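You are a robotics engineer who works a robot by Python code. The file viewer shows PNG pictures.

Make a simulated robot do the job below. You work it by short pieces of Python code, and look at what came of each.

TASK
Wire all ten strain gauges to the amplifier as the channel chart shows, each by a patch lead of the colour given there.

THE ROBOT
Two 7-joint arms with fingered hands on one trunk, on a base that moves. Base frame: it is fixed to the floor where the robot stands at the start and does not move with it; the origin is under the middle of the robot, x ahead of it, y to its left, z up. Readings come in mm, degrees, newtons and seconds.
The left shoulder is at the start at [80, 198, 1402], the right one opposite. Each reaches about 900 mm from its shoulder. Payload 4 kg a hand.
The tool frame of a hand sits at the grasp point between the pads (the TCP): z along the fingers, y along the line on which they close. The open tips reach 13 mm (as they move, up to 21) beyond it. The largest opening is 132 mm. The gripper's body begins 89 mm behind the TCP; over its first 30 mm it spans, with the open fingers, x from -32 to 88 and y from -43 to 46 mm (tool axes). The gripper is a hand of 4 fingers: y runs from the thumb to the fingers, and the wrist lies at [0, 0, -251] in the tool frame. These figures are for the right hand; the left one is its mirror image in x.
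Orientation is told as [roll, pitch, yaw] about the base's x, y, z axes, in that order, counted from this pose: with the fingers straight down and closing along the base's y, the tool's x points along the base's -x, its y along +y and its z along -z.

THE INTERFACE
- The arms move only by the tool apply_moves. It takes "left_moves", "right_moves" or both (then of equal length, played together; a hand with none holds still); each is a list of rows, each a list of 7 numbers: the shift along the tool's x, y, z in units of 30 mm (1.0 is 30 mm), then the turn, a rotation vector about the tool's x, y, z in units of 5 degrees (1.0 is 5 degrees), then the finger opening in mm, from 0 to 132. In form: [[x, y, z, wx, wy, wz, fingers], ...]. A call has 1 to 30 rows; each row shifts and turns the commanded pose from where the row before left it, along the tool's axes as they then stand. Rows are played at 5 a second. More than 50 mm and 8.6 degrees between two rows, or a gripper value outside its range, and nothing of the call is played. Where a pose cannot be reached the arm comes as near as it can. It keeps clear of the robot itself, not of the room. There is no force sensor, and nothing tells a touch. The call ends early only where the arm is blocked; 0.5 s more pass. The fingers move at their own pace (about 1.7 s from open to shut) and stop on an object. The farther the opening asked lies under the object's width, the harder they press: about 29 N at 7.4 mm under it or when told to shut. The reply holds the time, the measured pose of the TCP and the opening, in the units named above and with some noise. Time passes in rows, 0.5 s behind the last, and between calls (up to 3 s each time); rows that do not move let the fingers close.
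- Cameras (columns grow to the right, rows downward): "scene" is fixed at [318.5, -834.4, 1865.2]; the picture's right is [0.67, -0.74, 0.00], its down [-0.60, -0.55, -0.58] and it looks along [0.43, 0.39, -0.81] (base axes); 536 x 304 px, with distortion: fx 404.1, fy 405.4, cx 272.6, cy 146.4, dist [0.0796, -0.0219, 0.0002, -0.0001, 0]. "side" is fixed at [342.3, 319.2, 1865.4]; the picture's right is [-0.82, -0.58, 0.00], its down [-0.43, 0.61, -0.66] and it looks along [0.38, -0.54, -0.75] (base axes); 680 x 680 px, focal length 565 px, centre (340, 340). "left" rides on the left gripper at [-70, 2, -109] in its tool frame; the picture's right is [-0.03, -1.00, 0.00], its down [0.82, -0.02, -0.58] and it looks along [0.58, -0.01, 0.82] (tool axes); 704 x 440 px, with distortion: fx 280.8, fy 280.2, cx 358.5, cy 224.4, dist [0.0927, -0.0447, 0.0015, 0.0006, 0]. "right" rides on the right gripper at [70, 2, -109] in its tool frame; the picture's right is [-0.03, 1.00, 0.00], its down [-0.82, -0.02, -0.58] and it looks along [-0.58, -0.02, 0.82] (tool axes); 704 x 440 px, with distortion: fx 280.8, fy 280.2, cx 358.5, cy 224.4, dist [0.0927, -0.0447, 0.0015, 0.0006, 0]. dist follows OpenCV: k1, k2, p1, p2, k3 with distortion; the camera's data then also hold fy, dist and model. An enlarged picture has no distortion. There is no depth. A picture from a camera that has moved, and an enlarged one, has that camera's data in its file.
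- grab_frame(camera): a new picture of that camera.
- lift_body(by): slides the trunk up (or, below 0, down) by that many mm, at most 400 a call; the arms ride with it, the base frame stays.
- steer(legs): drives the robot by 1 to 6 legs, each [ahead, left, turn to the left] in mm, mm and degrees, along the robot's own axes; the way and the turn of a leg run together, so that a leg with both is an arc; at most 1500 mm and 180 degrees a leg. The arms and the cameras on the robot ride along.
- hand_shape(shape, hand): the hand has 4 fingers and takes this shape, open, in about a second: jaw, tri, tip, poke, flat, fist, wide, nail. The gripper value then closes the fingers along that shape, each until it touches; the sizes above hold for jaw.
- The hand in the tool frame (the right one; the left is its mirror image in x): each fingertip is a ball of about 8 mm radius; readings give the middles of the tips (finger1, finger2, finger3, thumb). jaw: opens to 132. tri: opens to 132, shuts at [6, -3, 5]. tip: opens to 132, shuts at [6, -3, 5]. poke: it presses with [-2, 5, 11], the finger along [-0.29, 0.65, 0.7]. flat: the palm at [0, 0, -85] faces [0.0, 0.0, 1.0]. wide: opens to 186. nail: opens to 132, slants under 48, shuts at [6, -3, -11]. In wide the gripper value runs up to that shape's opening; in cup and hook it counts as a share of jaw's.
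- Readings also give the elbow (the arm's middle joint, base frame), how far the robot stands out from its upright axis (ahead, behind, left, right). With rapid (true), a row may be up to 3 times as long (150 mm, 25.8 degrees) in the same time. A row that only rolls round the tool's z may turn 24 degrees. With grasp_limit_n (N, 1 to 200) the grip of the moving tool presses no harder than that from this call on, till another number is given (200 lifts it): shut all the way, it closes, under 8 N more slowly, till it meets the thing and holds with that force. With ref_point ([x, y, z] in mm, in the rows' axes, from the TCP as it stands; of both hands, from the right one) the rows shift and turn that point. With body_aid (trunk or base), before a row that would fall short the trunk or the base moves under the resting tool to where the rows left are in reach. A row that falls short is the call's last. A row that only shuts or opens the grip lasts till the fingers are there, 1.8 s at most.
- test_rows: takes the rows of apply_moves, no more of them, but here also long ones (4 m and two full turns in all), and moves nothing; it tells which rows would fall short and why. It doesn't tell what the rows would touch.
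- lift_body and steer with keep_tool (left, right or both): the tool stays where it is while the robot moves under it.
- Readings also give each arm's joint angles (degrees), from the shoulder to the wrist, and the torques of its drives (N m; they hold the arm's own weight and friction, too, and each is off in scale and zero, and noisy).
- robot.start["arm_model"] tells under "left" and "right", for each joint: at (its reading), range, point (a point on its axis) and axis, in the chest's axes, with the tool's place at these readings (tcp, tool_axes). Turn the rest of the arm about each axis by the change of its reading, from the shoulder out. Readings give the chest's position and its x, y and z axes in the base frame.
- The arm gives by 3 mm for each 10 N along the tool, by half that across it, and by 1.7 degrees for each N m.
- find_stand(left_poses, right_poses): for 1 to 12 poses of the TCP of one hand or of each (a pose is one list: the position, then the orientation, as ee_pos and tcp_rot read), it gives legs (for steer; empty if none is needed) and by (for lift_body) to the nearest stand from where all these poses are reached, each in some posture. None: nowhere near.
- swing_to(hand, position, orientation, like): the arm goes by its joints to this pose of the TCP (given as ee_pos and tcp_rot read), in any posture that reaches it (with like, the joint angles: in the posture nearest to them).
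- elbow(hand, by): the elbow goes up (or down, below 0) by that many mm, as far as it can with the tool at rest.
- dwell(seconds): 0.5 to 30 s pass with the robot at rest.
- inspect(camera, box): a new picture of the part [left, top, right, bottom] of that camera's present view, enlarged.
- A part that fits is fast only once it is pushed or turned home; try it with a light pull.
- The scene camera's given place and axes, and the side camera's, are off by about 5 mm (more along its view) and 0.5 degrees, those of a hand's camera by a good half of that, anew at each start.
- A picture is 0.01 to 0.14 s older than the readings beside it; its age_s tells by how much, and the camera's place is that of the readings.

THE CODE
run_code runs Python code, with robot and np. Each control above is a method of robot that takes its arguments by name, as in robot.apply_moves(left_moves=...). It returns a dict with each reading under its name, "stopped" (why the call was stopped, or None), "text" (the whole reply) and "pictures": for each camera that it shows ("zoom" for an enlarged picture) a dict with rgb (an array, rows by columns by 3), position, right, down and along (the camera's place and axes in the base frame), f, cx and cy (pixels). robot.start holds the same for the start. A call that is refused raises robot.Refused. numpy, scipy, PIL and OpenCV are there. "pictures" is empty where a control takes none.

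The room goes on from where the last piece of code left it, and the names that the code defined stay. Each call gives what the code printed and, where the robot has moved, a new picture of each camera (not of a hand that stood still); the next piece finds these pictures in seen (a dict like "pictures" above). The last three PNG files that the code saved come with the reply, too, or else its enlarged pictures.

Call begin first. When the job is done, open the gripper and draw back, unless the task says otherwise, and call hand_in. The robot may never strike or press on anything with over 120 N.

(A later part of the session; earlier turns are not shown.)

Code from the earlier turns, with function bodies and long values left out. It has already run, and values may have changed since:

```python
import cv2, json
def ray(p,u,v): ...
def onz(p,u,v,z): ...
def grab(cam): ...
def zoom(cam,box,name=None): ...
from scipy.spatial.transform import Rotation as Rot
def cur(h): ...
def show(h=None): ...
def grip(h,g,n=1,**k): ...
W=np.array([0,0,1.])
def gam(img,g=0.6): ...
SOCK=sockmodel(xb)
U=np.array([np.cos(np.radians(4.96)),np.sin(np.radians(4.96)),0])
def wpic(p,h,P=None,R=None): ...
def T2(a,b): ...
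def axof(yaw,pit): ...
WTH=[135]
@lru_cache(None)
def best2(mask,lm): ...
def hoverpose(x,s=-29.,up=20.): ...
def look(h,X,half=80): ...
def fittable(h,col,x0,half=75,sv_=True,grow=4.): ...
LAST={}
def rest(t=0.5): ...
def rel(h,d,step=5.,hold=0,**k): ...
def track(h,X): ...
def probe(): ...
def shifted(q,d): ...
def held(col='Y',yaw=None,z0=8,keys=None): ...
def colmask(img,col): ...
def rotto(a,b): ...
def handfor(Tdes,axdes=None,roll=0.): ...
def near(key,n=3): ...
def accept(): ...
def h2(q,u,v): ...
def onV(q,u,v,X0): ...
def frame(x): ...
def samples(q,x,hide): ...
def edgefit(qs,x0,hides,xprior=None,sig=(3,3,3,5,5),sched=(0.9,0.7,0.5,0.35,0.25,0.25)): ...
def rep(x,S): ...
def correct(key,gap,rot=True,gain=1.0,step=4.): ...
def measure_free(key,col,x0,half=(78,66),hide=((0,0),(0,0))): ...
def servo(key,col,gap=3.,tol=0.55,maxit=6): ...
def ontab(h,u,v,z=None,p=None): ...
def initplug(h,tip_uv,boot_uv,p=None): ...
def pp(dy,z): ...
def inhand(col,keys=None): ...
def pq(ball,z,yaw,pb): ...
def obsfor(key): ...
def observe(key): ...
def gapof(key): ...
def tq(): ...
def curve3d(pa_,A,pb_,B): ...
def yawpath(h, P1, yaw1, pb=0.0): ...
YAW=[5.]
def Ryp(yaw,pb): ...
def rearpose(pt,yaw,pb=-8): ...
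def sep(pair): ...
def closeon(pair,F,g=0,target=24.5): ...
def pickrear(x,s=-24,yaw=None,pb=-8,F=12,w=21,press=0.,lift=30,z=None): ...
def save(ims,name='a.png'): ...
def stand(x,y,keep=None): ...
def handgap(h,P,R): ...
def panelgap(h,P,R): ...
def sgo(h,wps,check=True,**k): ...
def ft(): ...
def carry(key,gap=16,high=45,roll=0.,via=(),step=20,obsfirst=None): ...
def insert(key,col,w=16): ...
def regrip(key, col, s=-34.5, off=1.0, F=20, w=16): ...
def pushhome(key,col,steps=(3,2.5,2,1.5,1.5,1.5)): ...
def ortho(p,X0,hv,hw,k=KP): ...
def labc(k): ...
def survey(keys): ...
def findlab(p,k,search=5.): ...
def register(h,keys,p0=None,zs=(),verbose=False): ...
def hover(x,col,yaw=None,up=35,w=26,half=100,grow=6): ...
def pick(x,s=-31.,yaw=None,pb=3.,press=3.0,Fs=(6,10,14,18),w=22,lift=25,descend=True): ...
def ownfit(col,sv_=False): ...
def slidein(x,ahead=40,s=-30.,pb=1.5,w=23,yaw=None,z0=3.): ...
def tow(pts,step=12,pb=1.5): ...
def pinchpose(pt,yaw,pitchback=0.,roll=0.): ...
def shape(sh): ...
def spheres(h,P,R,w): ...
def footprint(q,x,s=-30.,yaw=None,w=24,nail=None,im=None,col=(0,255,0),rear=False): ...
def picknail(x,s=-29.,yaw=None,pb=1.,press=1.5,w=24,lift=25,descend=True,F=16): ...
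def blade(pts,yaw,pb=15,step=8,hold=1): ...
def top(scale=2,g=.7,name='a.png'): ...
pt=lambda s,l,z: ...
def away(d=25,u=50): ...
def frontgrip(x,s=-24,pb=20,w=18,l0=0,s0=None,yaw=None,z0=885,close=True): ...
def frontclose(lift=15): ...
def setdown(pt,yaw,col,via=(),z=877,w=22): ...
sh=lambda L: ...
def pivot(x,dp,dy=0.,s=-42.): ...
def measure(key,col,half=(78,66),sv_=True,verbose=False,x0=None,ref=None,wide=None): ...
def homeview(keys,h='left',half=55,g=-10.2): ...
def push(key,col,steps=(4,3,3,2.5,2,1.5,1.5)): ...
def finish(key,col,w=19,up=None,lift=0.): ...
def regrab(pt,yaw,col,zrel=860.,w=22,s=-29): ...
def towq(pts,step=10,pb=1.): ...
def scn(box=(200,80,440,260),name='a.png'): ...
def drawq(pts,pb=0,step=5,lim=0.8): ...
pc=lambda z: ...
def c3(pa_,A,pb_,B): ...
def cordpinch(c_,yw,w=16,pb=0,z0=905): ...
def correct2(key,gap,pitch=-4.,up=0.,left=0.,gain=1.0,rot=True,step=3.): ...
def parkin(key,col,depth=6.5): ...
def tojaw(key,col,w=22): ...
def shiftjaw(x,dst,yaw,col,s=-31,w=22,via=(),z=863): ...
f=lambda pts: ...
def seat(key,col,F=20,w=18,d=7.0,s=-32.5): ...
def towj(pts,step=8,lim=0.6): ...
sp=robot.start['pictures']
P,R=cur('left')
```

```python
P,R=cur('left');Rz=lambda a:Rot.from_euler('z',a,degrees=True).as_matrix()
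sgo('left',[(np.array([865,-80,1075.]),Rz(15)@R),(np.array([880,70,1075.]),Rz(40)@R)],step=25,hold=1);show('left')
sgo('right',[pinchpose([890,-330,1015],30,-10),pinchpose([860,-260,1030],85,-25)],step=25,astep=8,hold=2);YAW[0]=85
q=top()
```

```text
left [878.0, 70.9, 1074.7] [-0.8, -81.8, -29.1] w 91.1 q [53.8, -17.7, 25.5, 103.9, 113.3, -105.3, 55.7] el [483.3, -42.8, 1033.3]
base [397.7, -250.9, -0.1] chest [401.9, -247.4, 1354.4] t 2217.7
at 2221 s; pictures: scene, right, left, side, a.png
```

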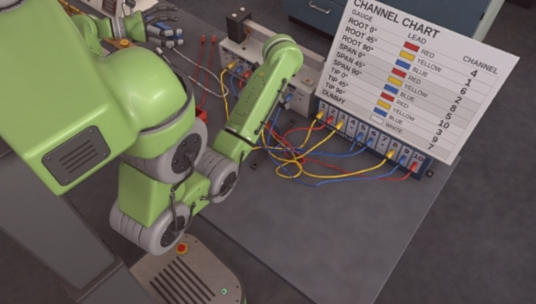

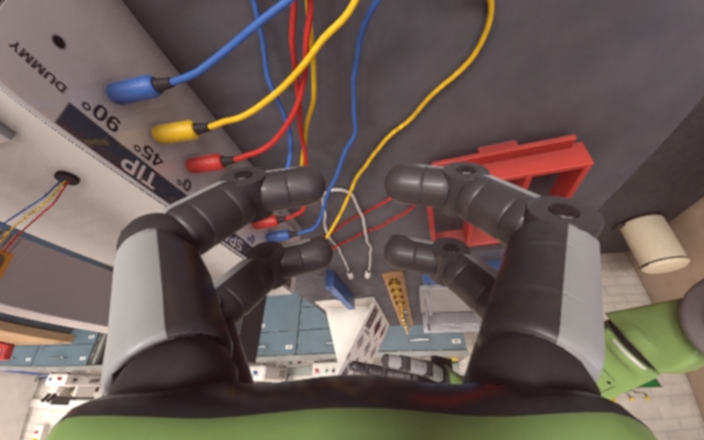

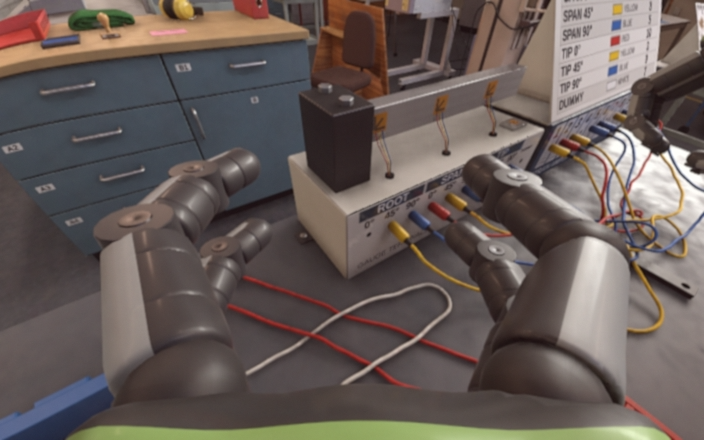

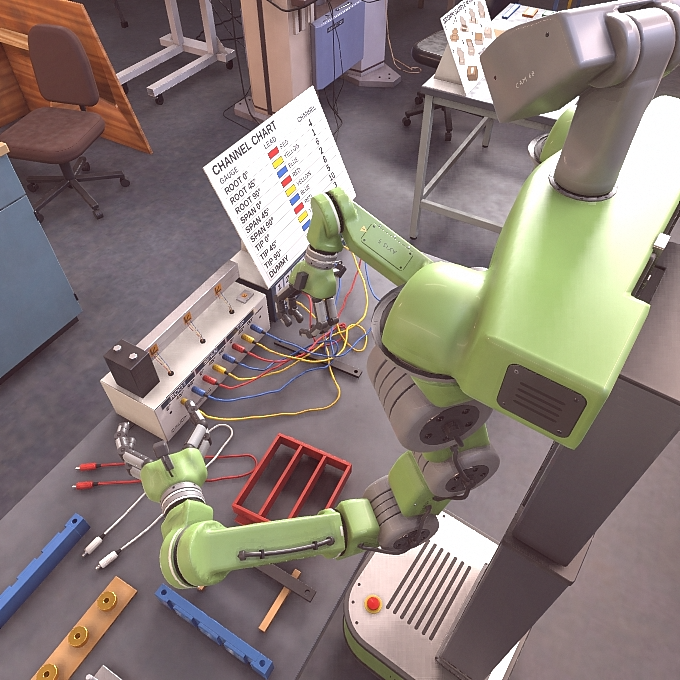

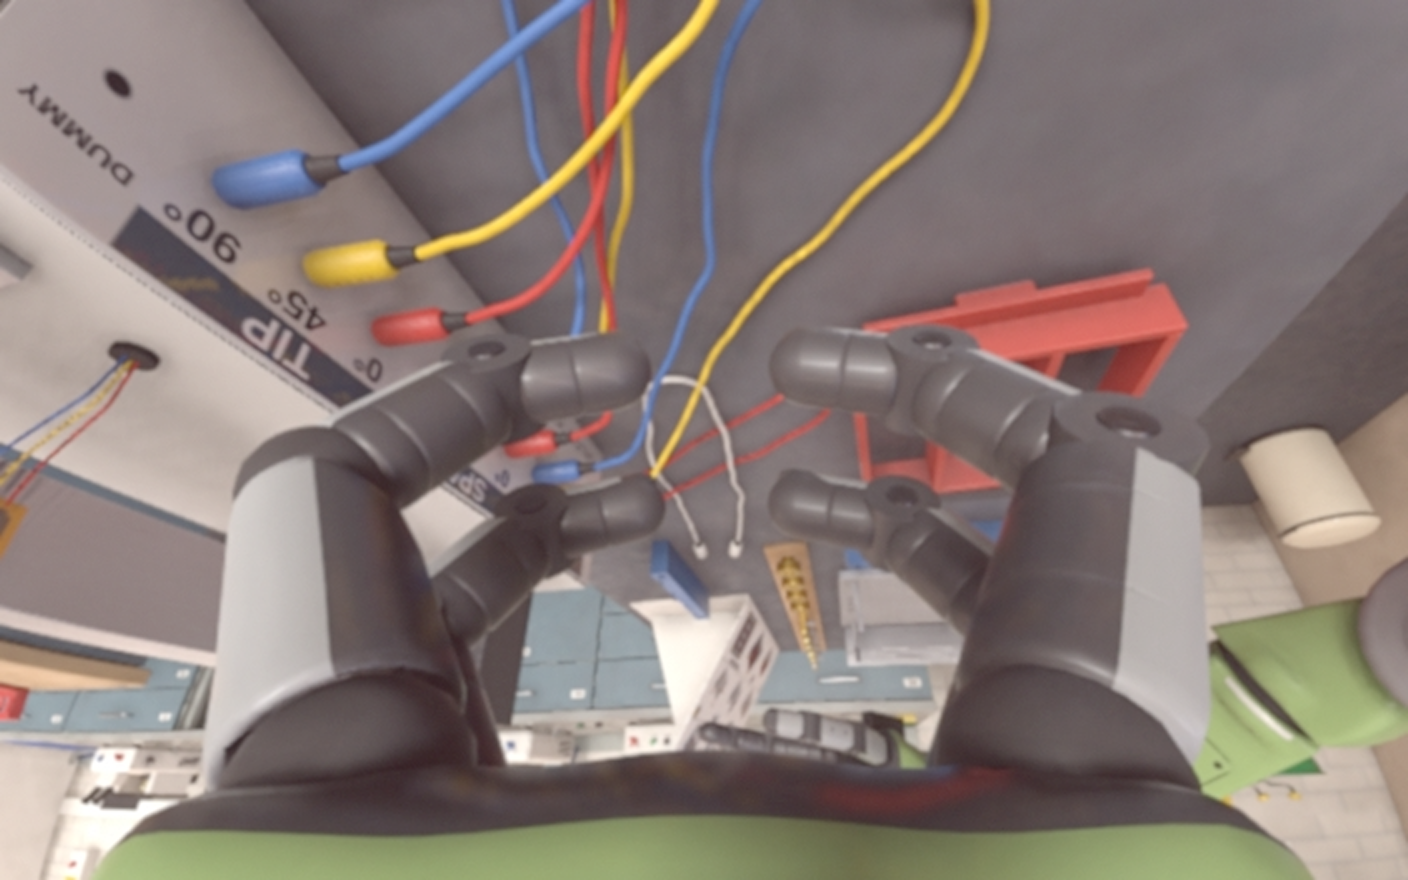

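```python
print([onz(q,*uv,848.4).round(0) for uv in [(374,298),(389,324),(318,301)]])
o,d=ray(q,340,372);print([ (o+d*(yy-o[1])/d[1]).round(0) for yy in (550,650)])
ps=grab('side');print('white',[onz(ps,*uv,855).round(0) for uv in [(84,555),(102,536),(97,568),(120,551)]],'red',[onz(ps,*uv,855).round(0) for uv in [(76,468),(101,465),(72,486),(98,484)]])
```

```text
[array([893., 479., 848.]), array([855., 891., 848.]), array([1068.,  484.,  848.])]
[array([1005.,  550., 1039.]), array([1022.,  650., 1034.])]
white [array([937., 270., 855.]), array([938., 228., 855.]), array([899., 271., 855.]), array([890., 228., 855.])] red [array([1092.,  167.,  855.]), array([1057.,  134.,  855.]), array([1066.,  197.,  855.]), array([1028.,  165.,  855.])]
at 2221 s; pictures: none, as the robot has not moved
```

```python
sgo('right',[pinchpose([870,-240,1010],80,0)],step=20,astep=8,hold=0);YAW[0]=80
stand(390,130)
shape('jaw');grip('right',22,2)
sgo('right',[pinchpose([900,225,935],80,3)],step=20,hold=3)
q=top()
```

```text
base [391.9, 134.6, -0.1]
at 2231 s; pictures: scene, right, left, side, a.png
```

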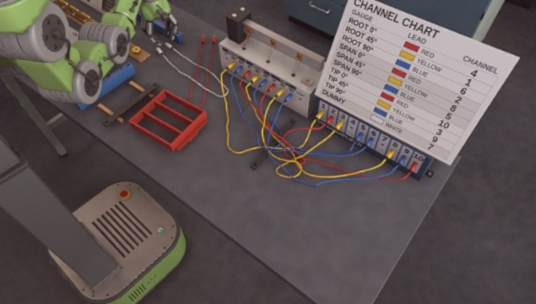

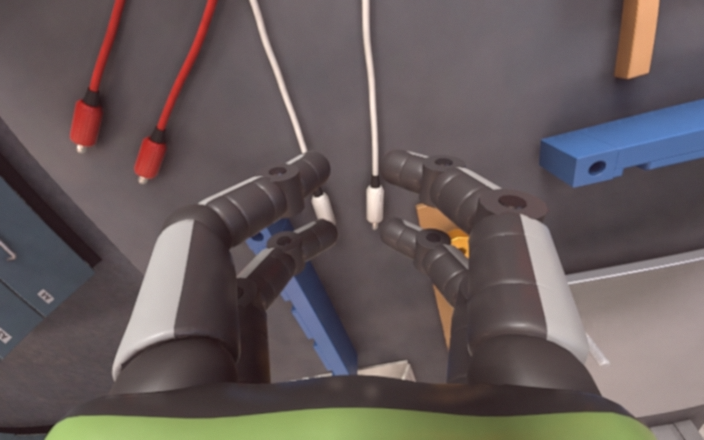

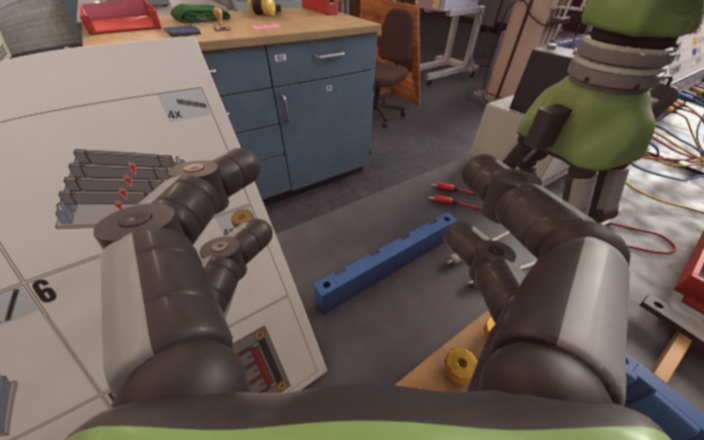

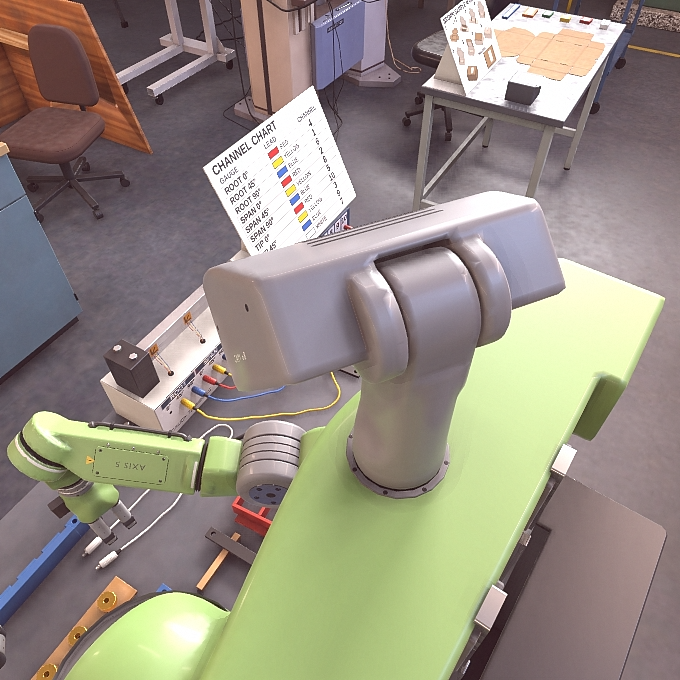

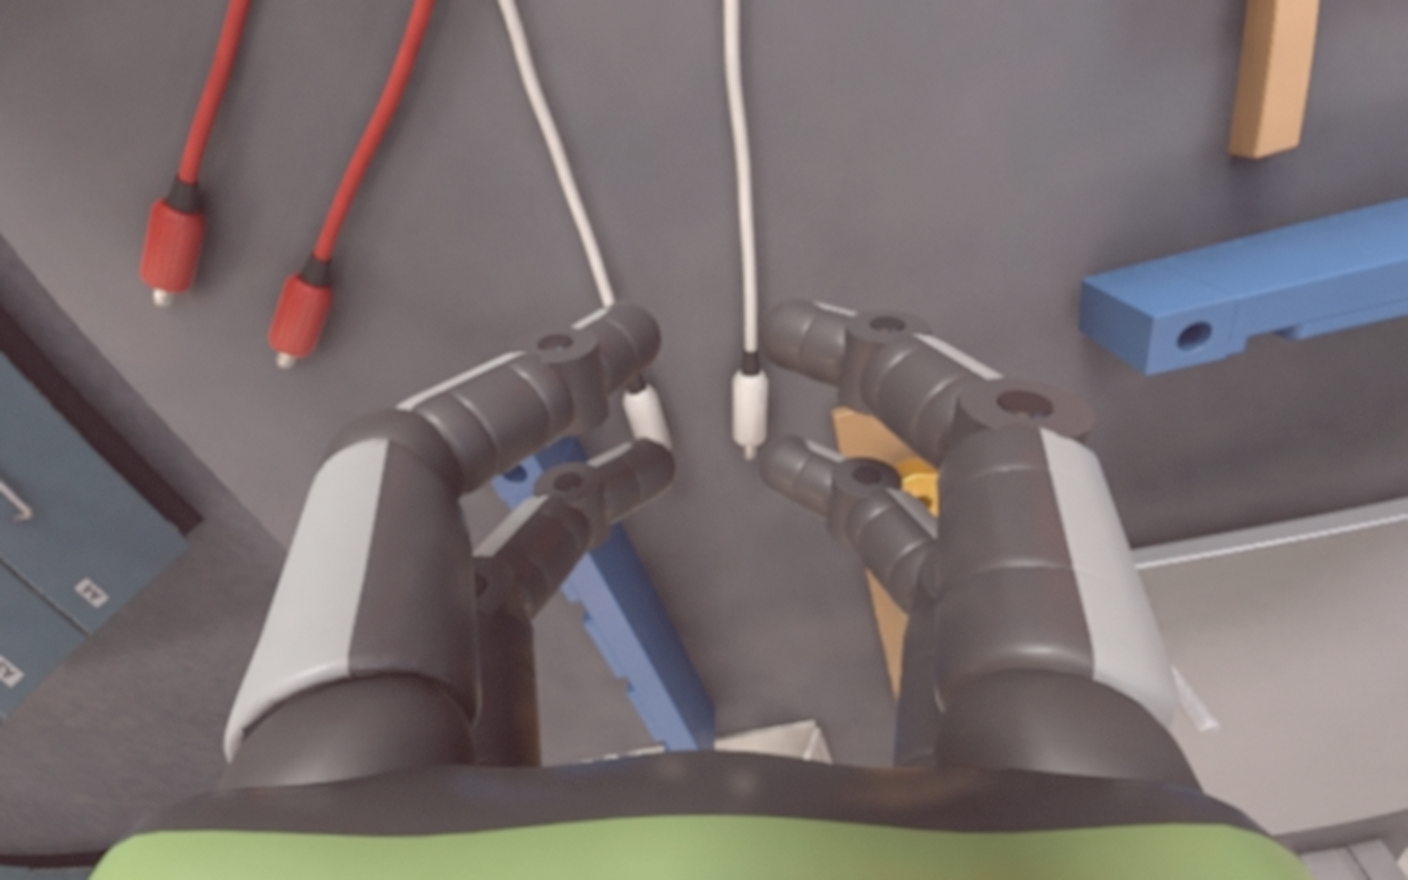

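```python
x0=initplug('right',(374.5,230),(375,176),q);print(x0,'strip',onz(q,418,206,852).round(0),'blue bar',onz(q,288,218,849).round(0))
x=hover(x0,'W',up=40,w=22,grow=6,half=90);x=fittable('right','W',x,half=80,sv_=False,grow=4)
q=wpic(grab('right'),'right');save([LAST['tab'],footprint(q,x,-31,w=22)])
```

```text
[896.93 277.13 855.2   79.65   0.  ] strip [858. 263. 852.] blue bar [968. 254. 849.]
table fit [894.33 274.79 855.2   83.63   0.  ] [23.]
table fit [895.29 273.86 855.2   81.06  -0.  ] [23.]
at 2233 s; pictures: scene, right, side, a.png
```

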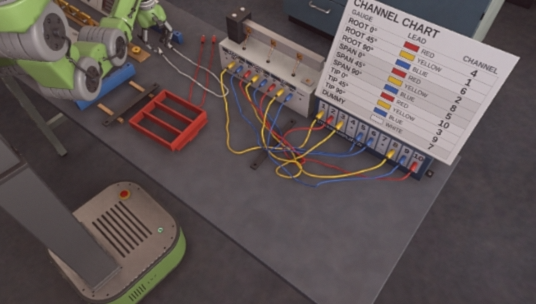

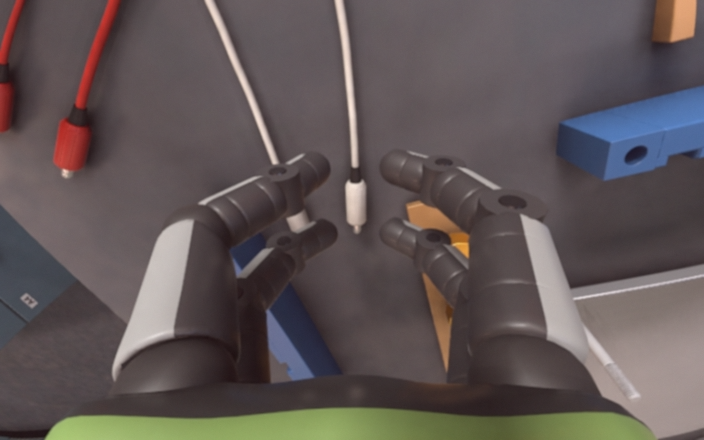

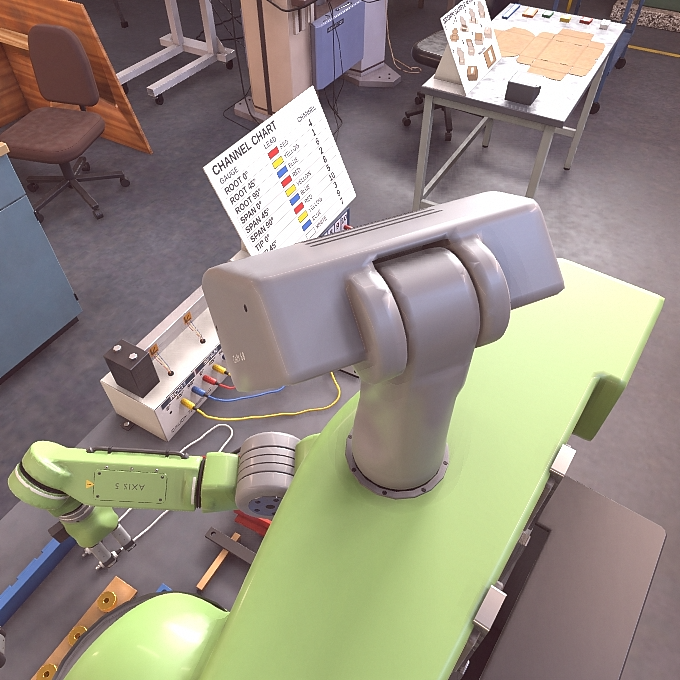

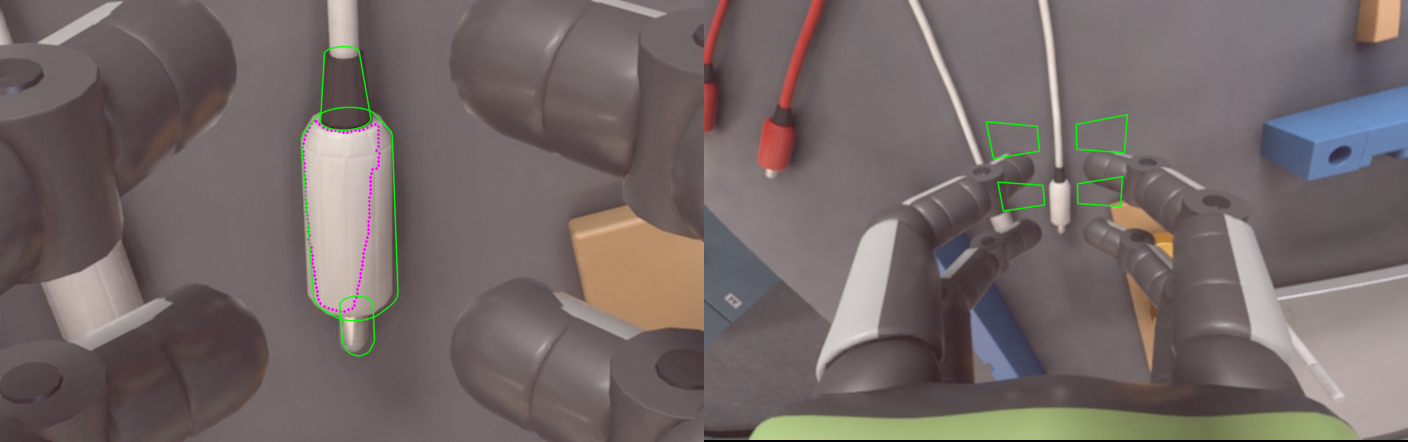

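```python
p0,z_=look('right',x[:3]-25*axof(x[3],0),80);im=z_['rgb'];print(im.shape);print(im[220,270:430:6].astype(int).min(1))
```

```text
(442, 704, 3)
[ 65  64  65  58  52  49 125 139 153 156 158 156 152 149 143 136 132 112 109  91  74  33  35  44  52  55  59]
at 2233 s; pictures: 3885_zoom.png
```

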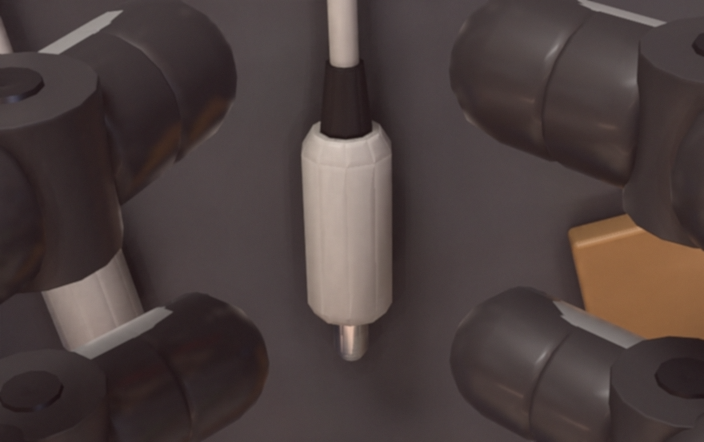

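```python
WTH[0]=76
x=fittable('right','W',x,half=80,sv_=False,grow=4);i0=LAST['tab']
x=shiftjaw(x,[866,180],100,'W',via=[(884,215,863,85)]);save([i0,LAST['tab']],'b.png')
```

```text
table fit [896.6  273.33 855.2   79.18   0.  ] [67.]
front sep 37.5 z 4.9 rear sep 37.2 z 5.4 tcp z 865.8 j3 11.29 j4 5.16
front sep 22.6 z 6.4 rear sep 12.6 z 5.5 tcp z 866.3 j3 8.33 j4 3.58
front sep 22.6 z 6.4 rear sep 12.6 z 5.5 tcp z 866.4 j3 9.6 j4 4.25
table fit [862.64 212.56 855.2   89.03  -0.  ] [51.]
table fit [862.63 212.56 855.2   89.01  -0.  ] [49.]
at 2248 s; pictures: scene, right, side, a.png, b.png
```

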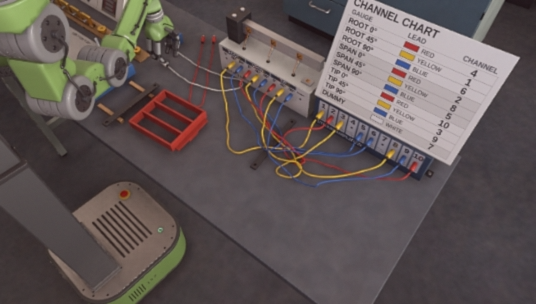

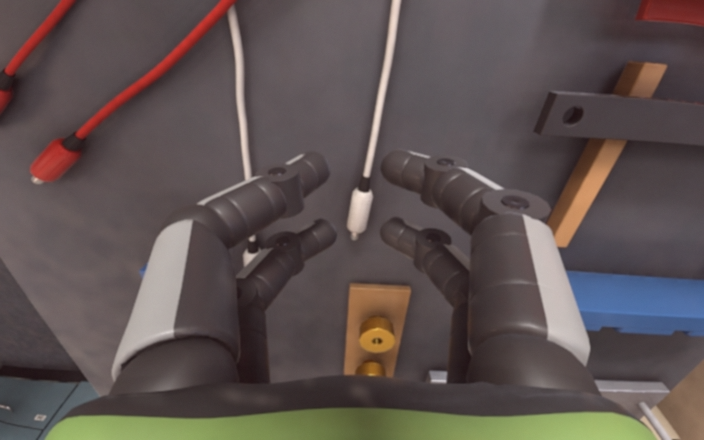

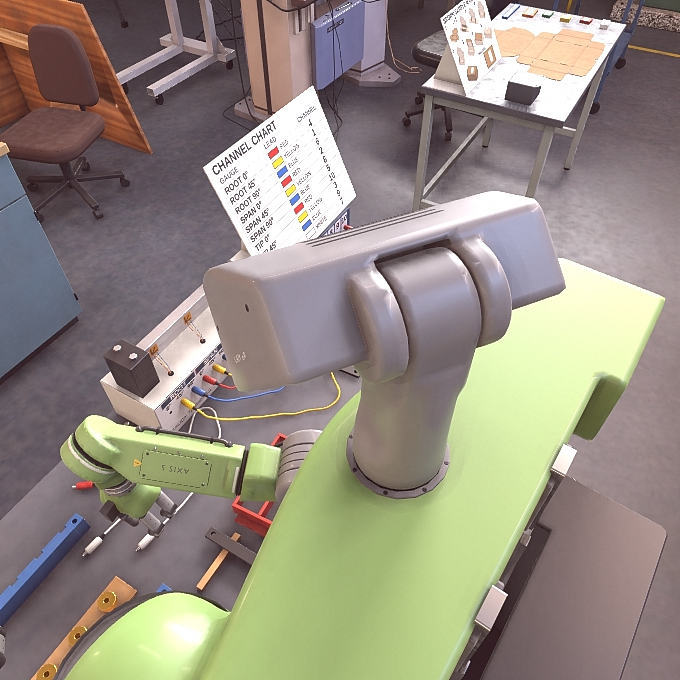

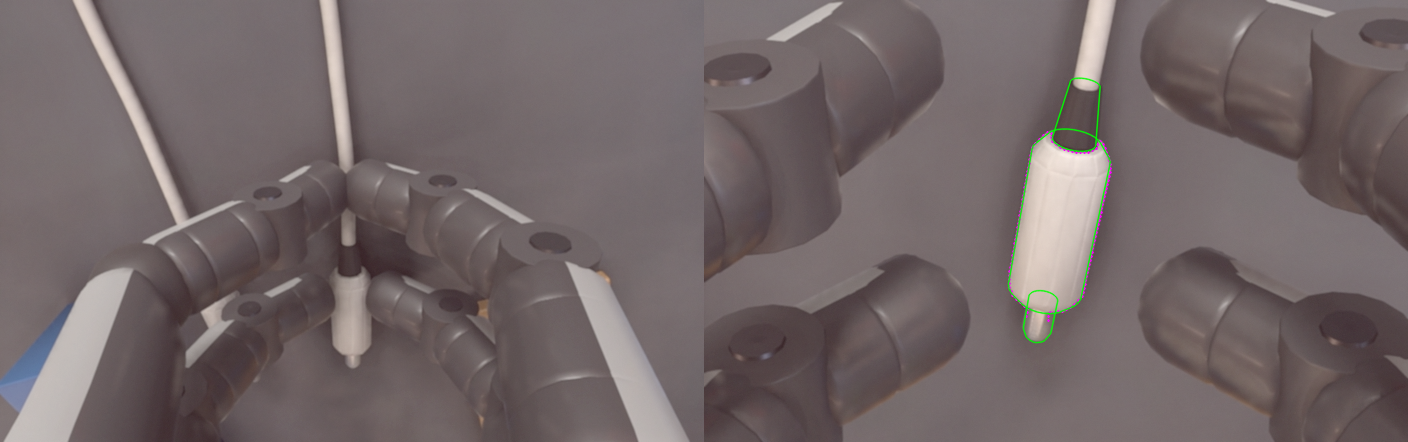

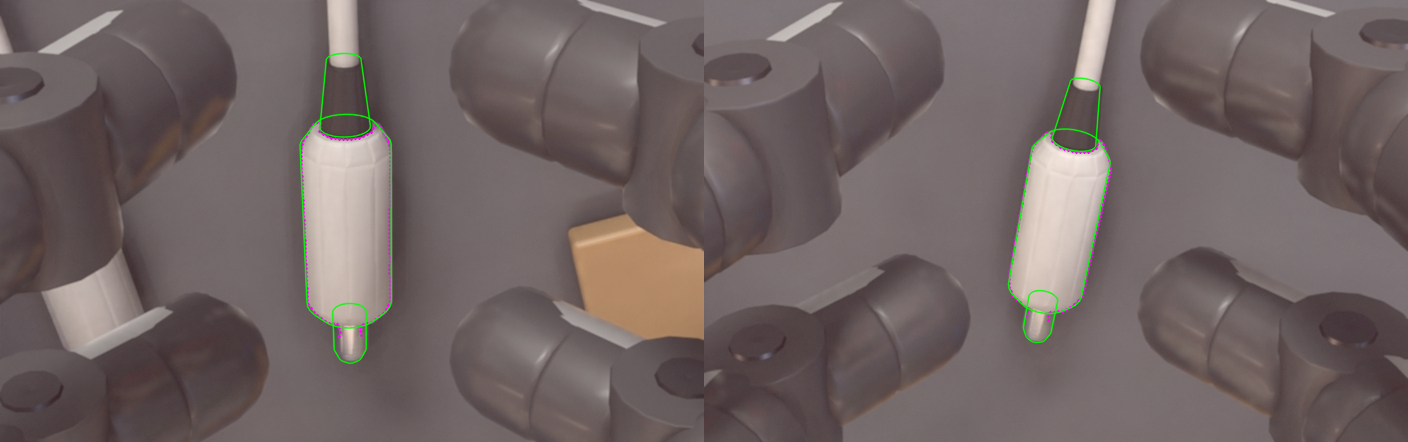

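```python
rel('right',[0,0,25],step=10,hold=0);shape('nail');grip('right',22,2)
x=hover(x,'W',up=25,w=22,grow=4,half=80)
ok=picknail(x,s=-31,w=22,descend=False);print(ok)
if ok:
    towq([(868,200,920,88),(872,240,990,85)],pb=0,step=10)
    save([zoom('side',[130,380,270,500])['rgb'],cv2.resize(gam(zoom('scene',[160,30,280,130])['rgb'],.7),None,fx=1.3,fy=1.3)],'b.png')
```

```text
table fit [862.49 215.09 855.2   88.8   -0.  ] [62.]
down front sep 37.8 z -11.2 rear sep 38.3 z -11.3 tcp z 846.5 j3 10.58 j4 5.48
5N front sep 26.0 z -11.1 rear sep 15.9 z -10.2 tcp z 847.3 j3 9.89 j4 4.57
9N front sep 24.2 z -11.6 rear sep 15.1 z -10.8 tcp z 847.0 j3 10.0 j4 4.64
up front sep 24.2 z -11.6 rear sep 15.1 z -10.8 tcp z 873.1 j3 11.07 j4 4.92
firm front sep 24.4 z -11.8 rear sep 14.7 z -10.4 tcp z 872.9 j3 11.05 j4 5.8
True
(868, 200, 920, 88) sep 24.4/14.7 [-0.18, 18.12, 10.98, 4.91, -0.06, 0.09, -0.02]
(872, 240, 990, 85) sep 24.4/14.7 [0.12, 19.64, 11.48, 5.07, 0.11, -0.1, 0.03]
at 2267 s; pictures: scene, right, side, a.png, b.png
```

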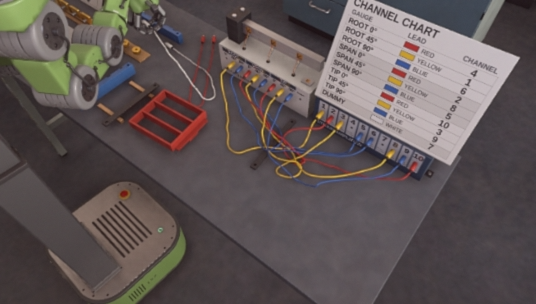

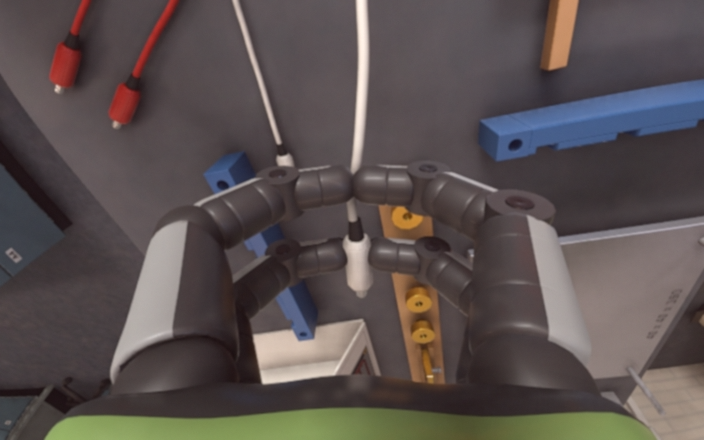

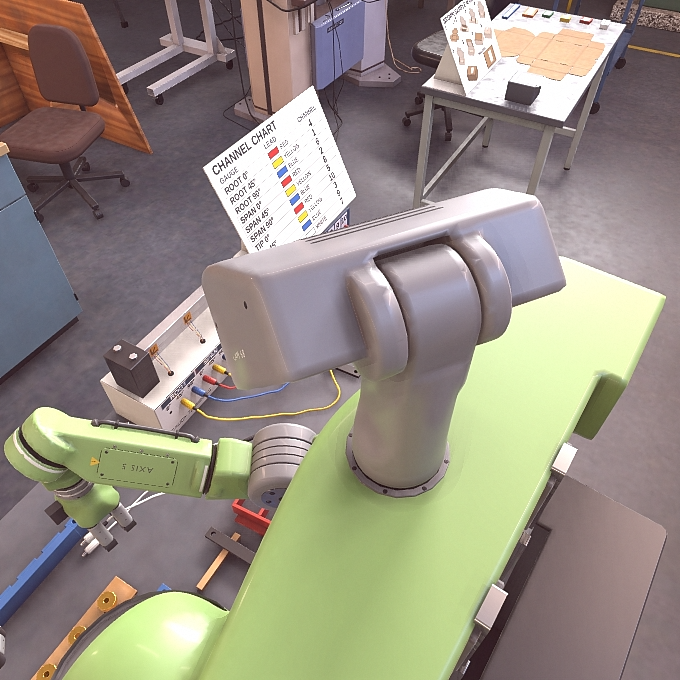

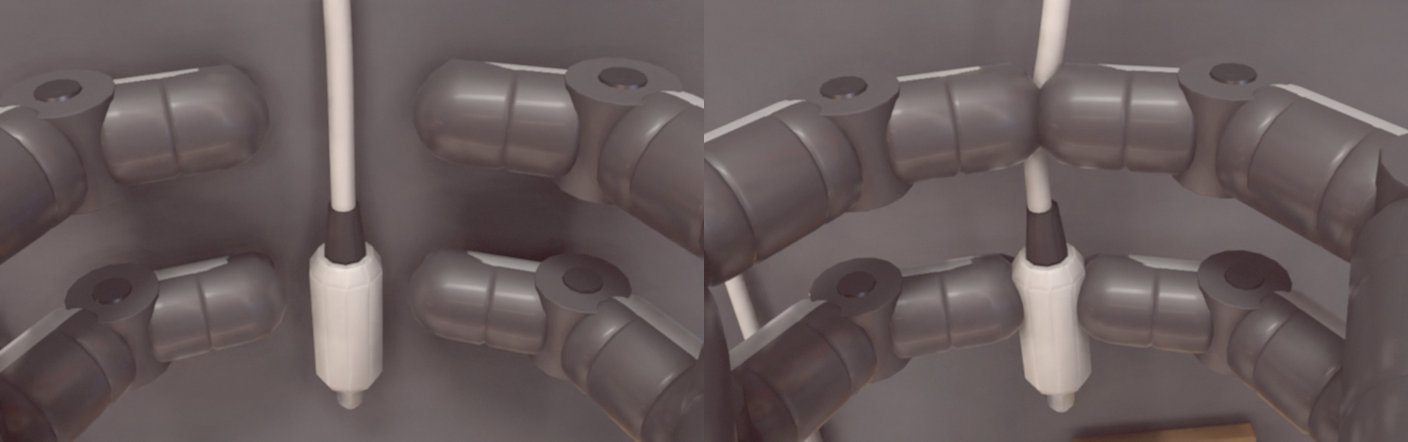

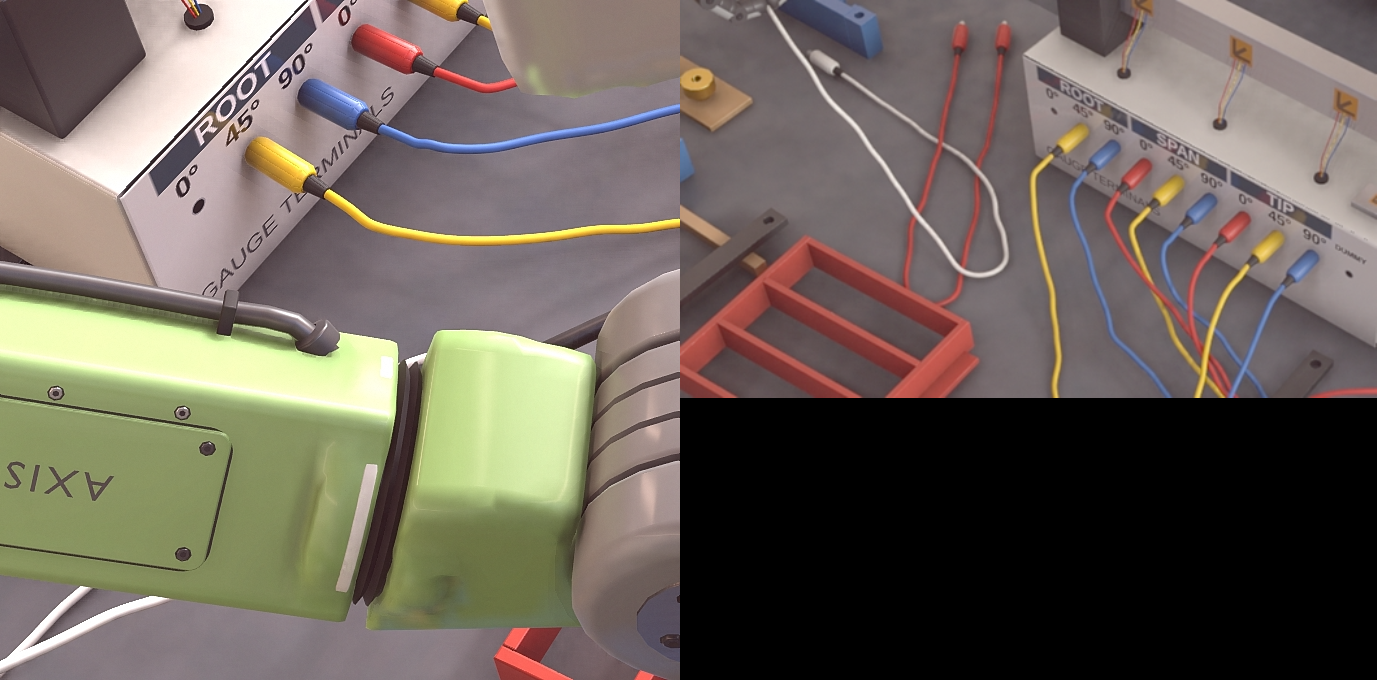

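```python
towq([(895,190,1025,60),(900,120,1030,35)],pb=0,step=12)
stand(395,10)
P,R=cur('right');c=P+R@[-18,0,-11];print(c)
towq([(905,-40,1030,10)],pb=0,step=12)
stand(400,-140)
P,R=cur('right');print(P+R@[-18,0,-11],tq())
save([zoom('side',[60,330,300,570])['rgb'],cv2.resize(gam(zoom('scene',[160,30,320,160])['rgb'],.7),None,fx=1.3,fy=1.3)],'b.png')
```

```text
(895, 190, 1025, 60) sep 24.4/14.7 [0.19, 18.08, 11.98, 4.98, -0.15, 0.08, -0.04]
(900, 120, 1030, 35) sep 24.4/14.7 [-0.14, 15.81, 11.82, 5.15, -0.13, 0.1, -0.11]
base [396.3, 9.0, -0.1]
[ 904.81   -7.86 1029.23]
(905, -40, 1030, 10) sep 24.4/14.7 [0.34, 15.94, 11.45, 4.96, 0.06, -0.09, -0.02]
base [398.9, -141.8, -0.3]
[ 909.02 -193.83 1029.63] [-0.52, 16.49, 11.32, 5.22, 0.05, 0.12, -0.02]
at 2279 s; pictures: scene, right, left, side, b.png
```

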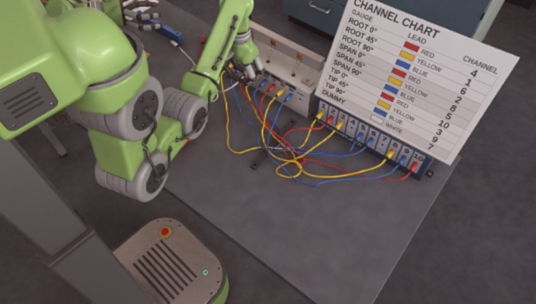

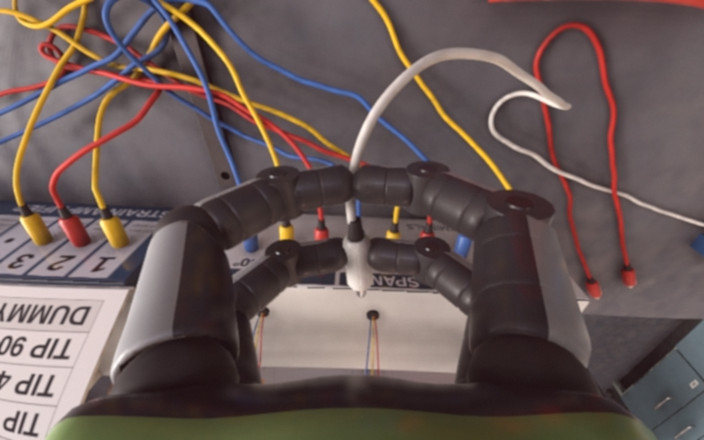

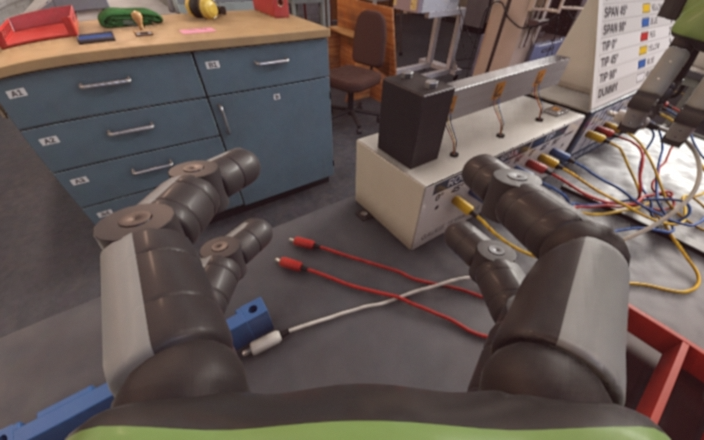

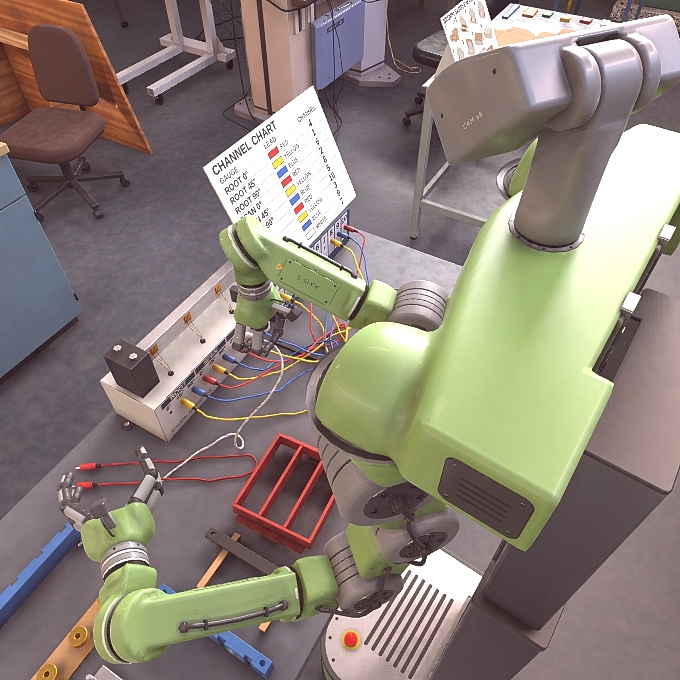

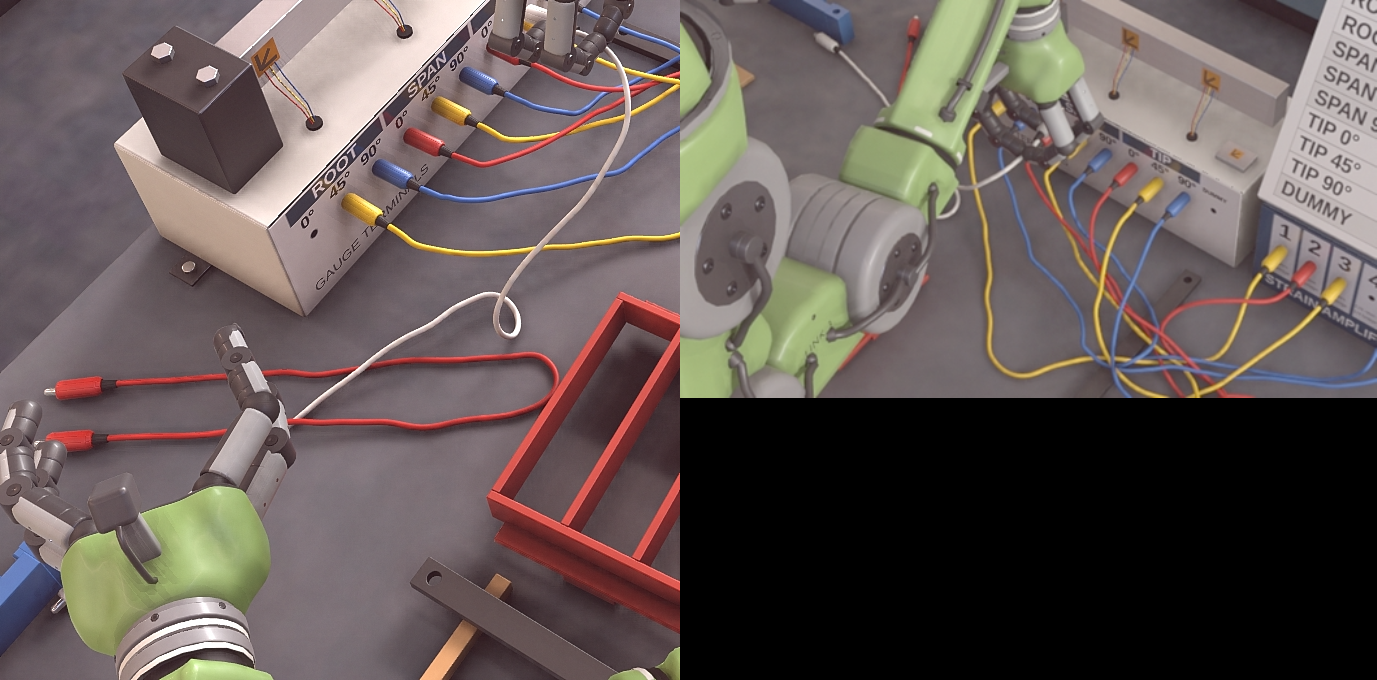

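```python
stand(405,-235,keep='right')
towq([(905,-270,1020,5),(905,-320,1000,5)],pb=0,step=10)
P_,R_=obsfor('G7');sgo('left',[(P_-25*U+85*W,R_)],step=20,astep=5,hold=0)
sgo('right',[handfor(SOCK['G10']-60*U+40*W,roll=22),handfor(SOCK['G10']-40*U+8*W,roll=22),handfor(SOCK['G10']-16*U,roll=22)],step=10,hold=1);YAW[0]=5
save([zoom('side',[130,300,330,500])['rgb'],gam(grab('left')['rgb'],.7)],'b.png');print(tq())
```

```text
base [404.6, -236.3, -0.2]
(905, -270, 1020, 5) sep 23.8/14.7 [-0.15, 15.79, 11.35, 5.0, -0.07, 0.01, -0.04]
(905, -320, 1000, 5) sep 23.8/14.7 [0.28, 14.54, 11.61, 4.99, -0.07, -0.05, -0.04]
[0.18, 17.69, 11.08, 5.65, 0.65, 0.28, 0.04]
at 2292 s; pictures: scene, right, left, side, b.png
```

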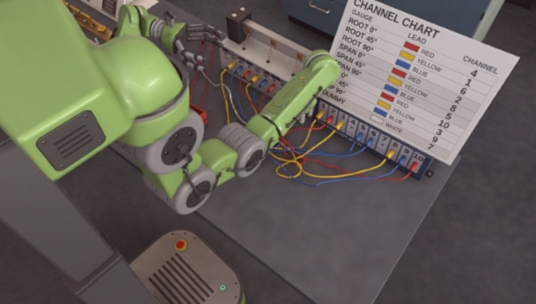

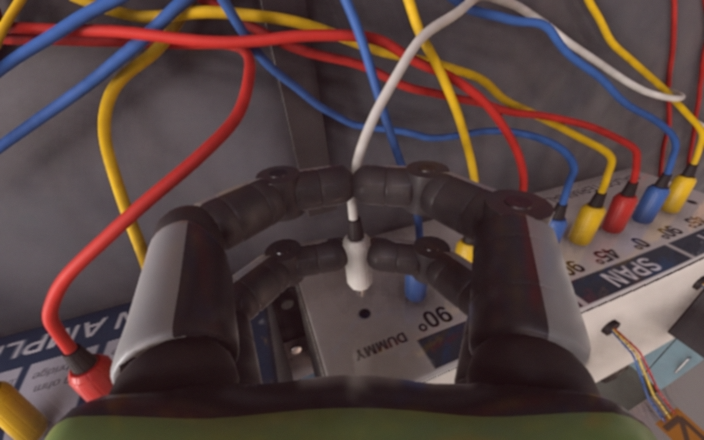

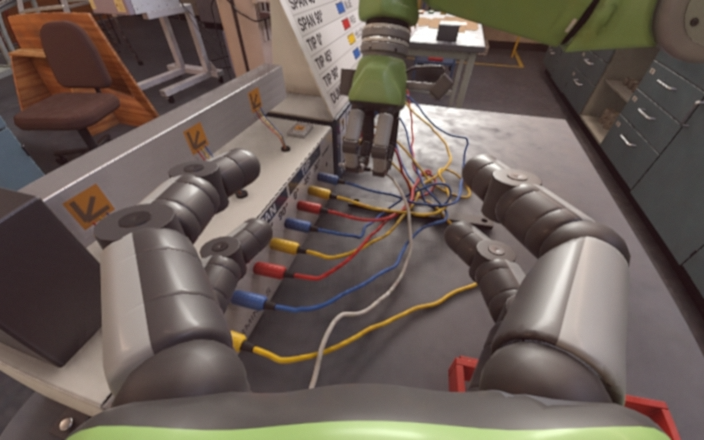

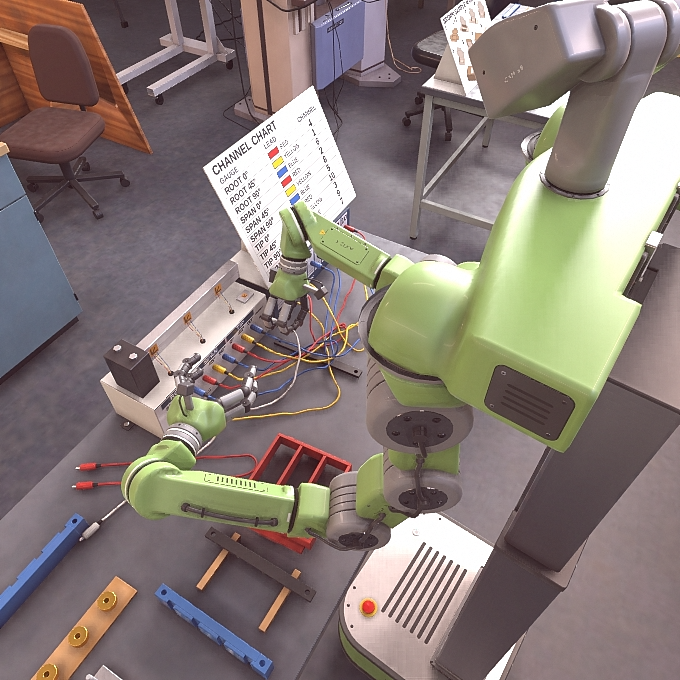

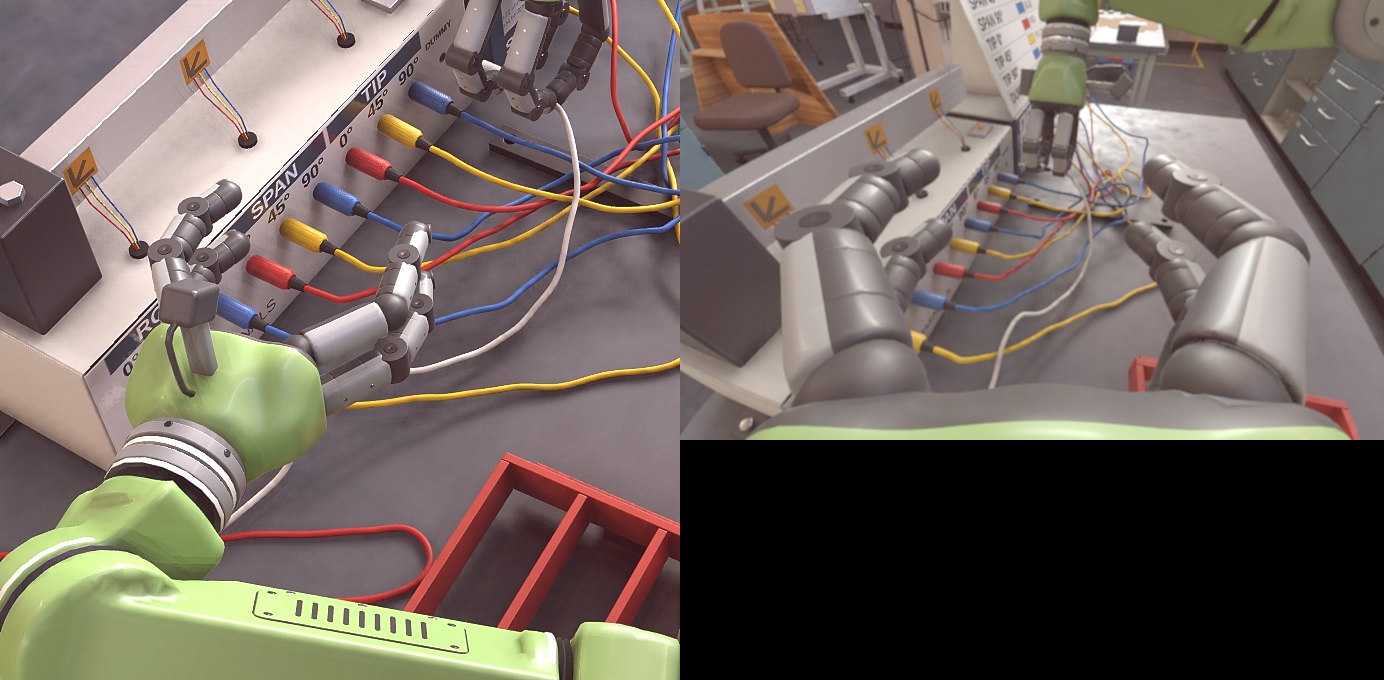

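```python
import inspect as _i
observe('G10')
x=measure('G10','W')
```

```text
left [909.1, -173.4, 973.1] [0.6, -81.9, -71.0] w 91.1 q [16.1, -5.3, 13.7, 83.7, 114.8, -104.8, 35.4] el [527.5, -23.1, 1034.1]
base [404.6, -236.3, -0.2] chest [408.5, -233.8, 1362.4] t 2294.5
G10 gap 18.75 left -2.61 up 2.24 yaw 1.06 pitch 0.74 [[52, 14, 24], [22, 16, 33]] tip/tool [-49.6   0.7  -7.6] socks G10 4 / g9G10g10 4
at 2295 s; pictures: scene, left, side, a.png
```

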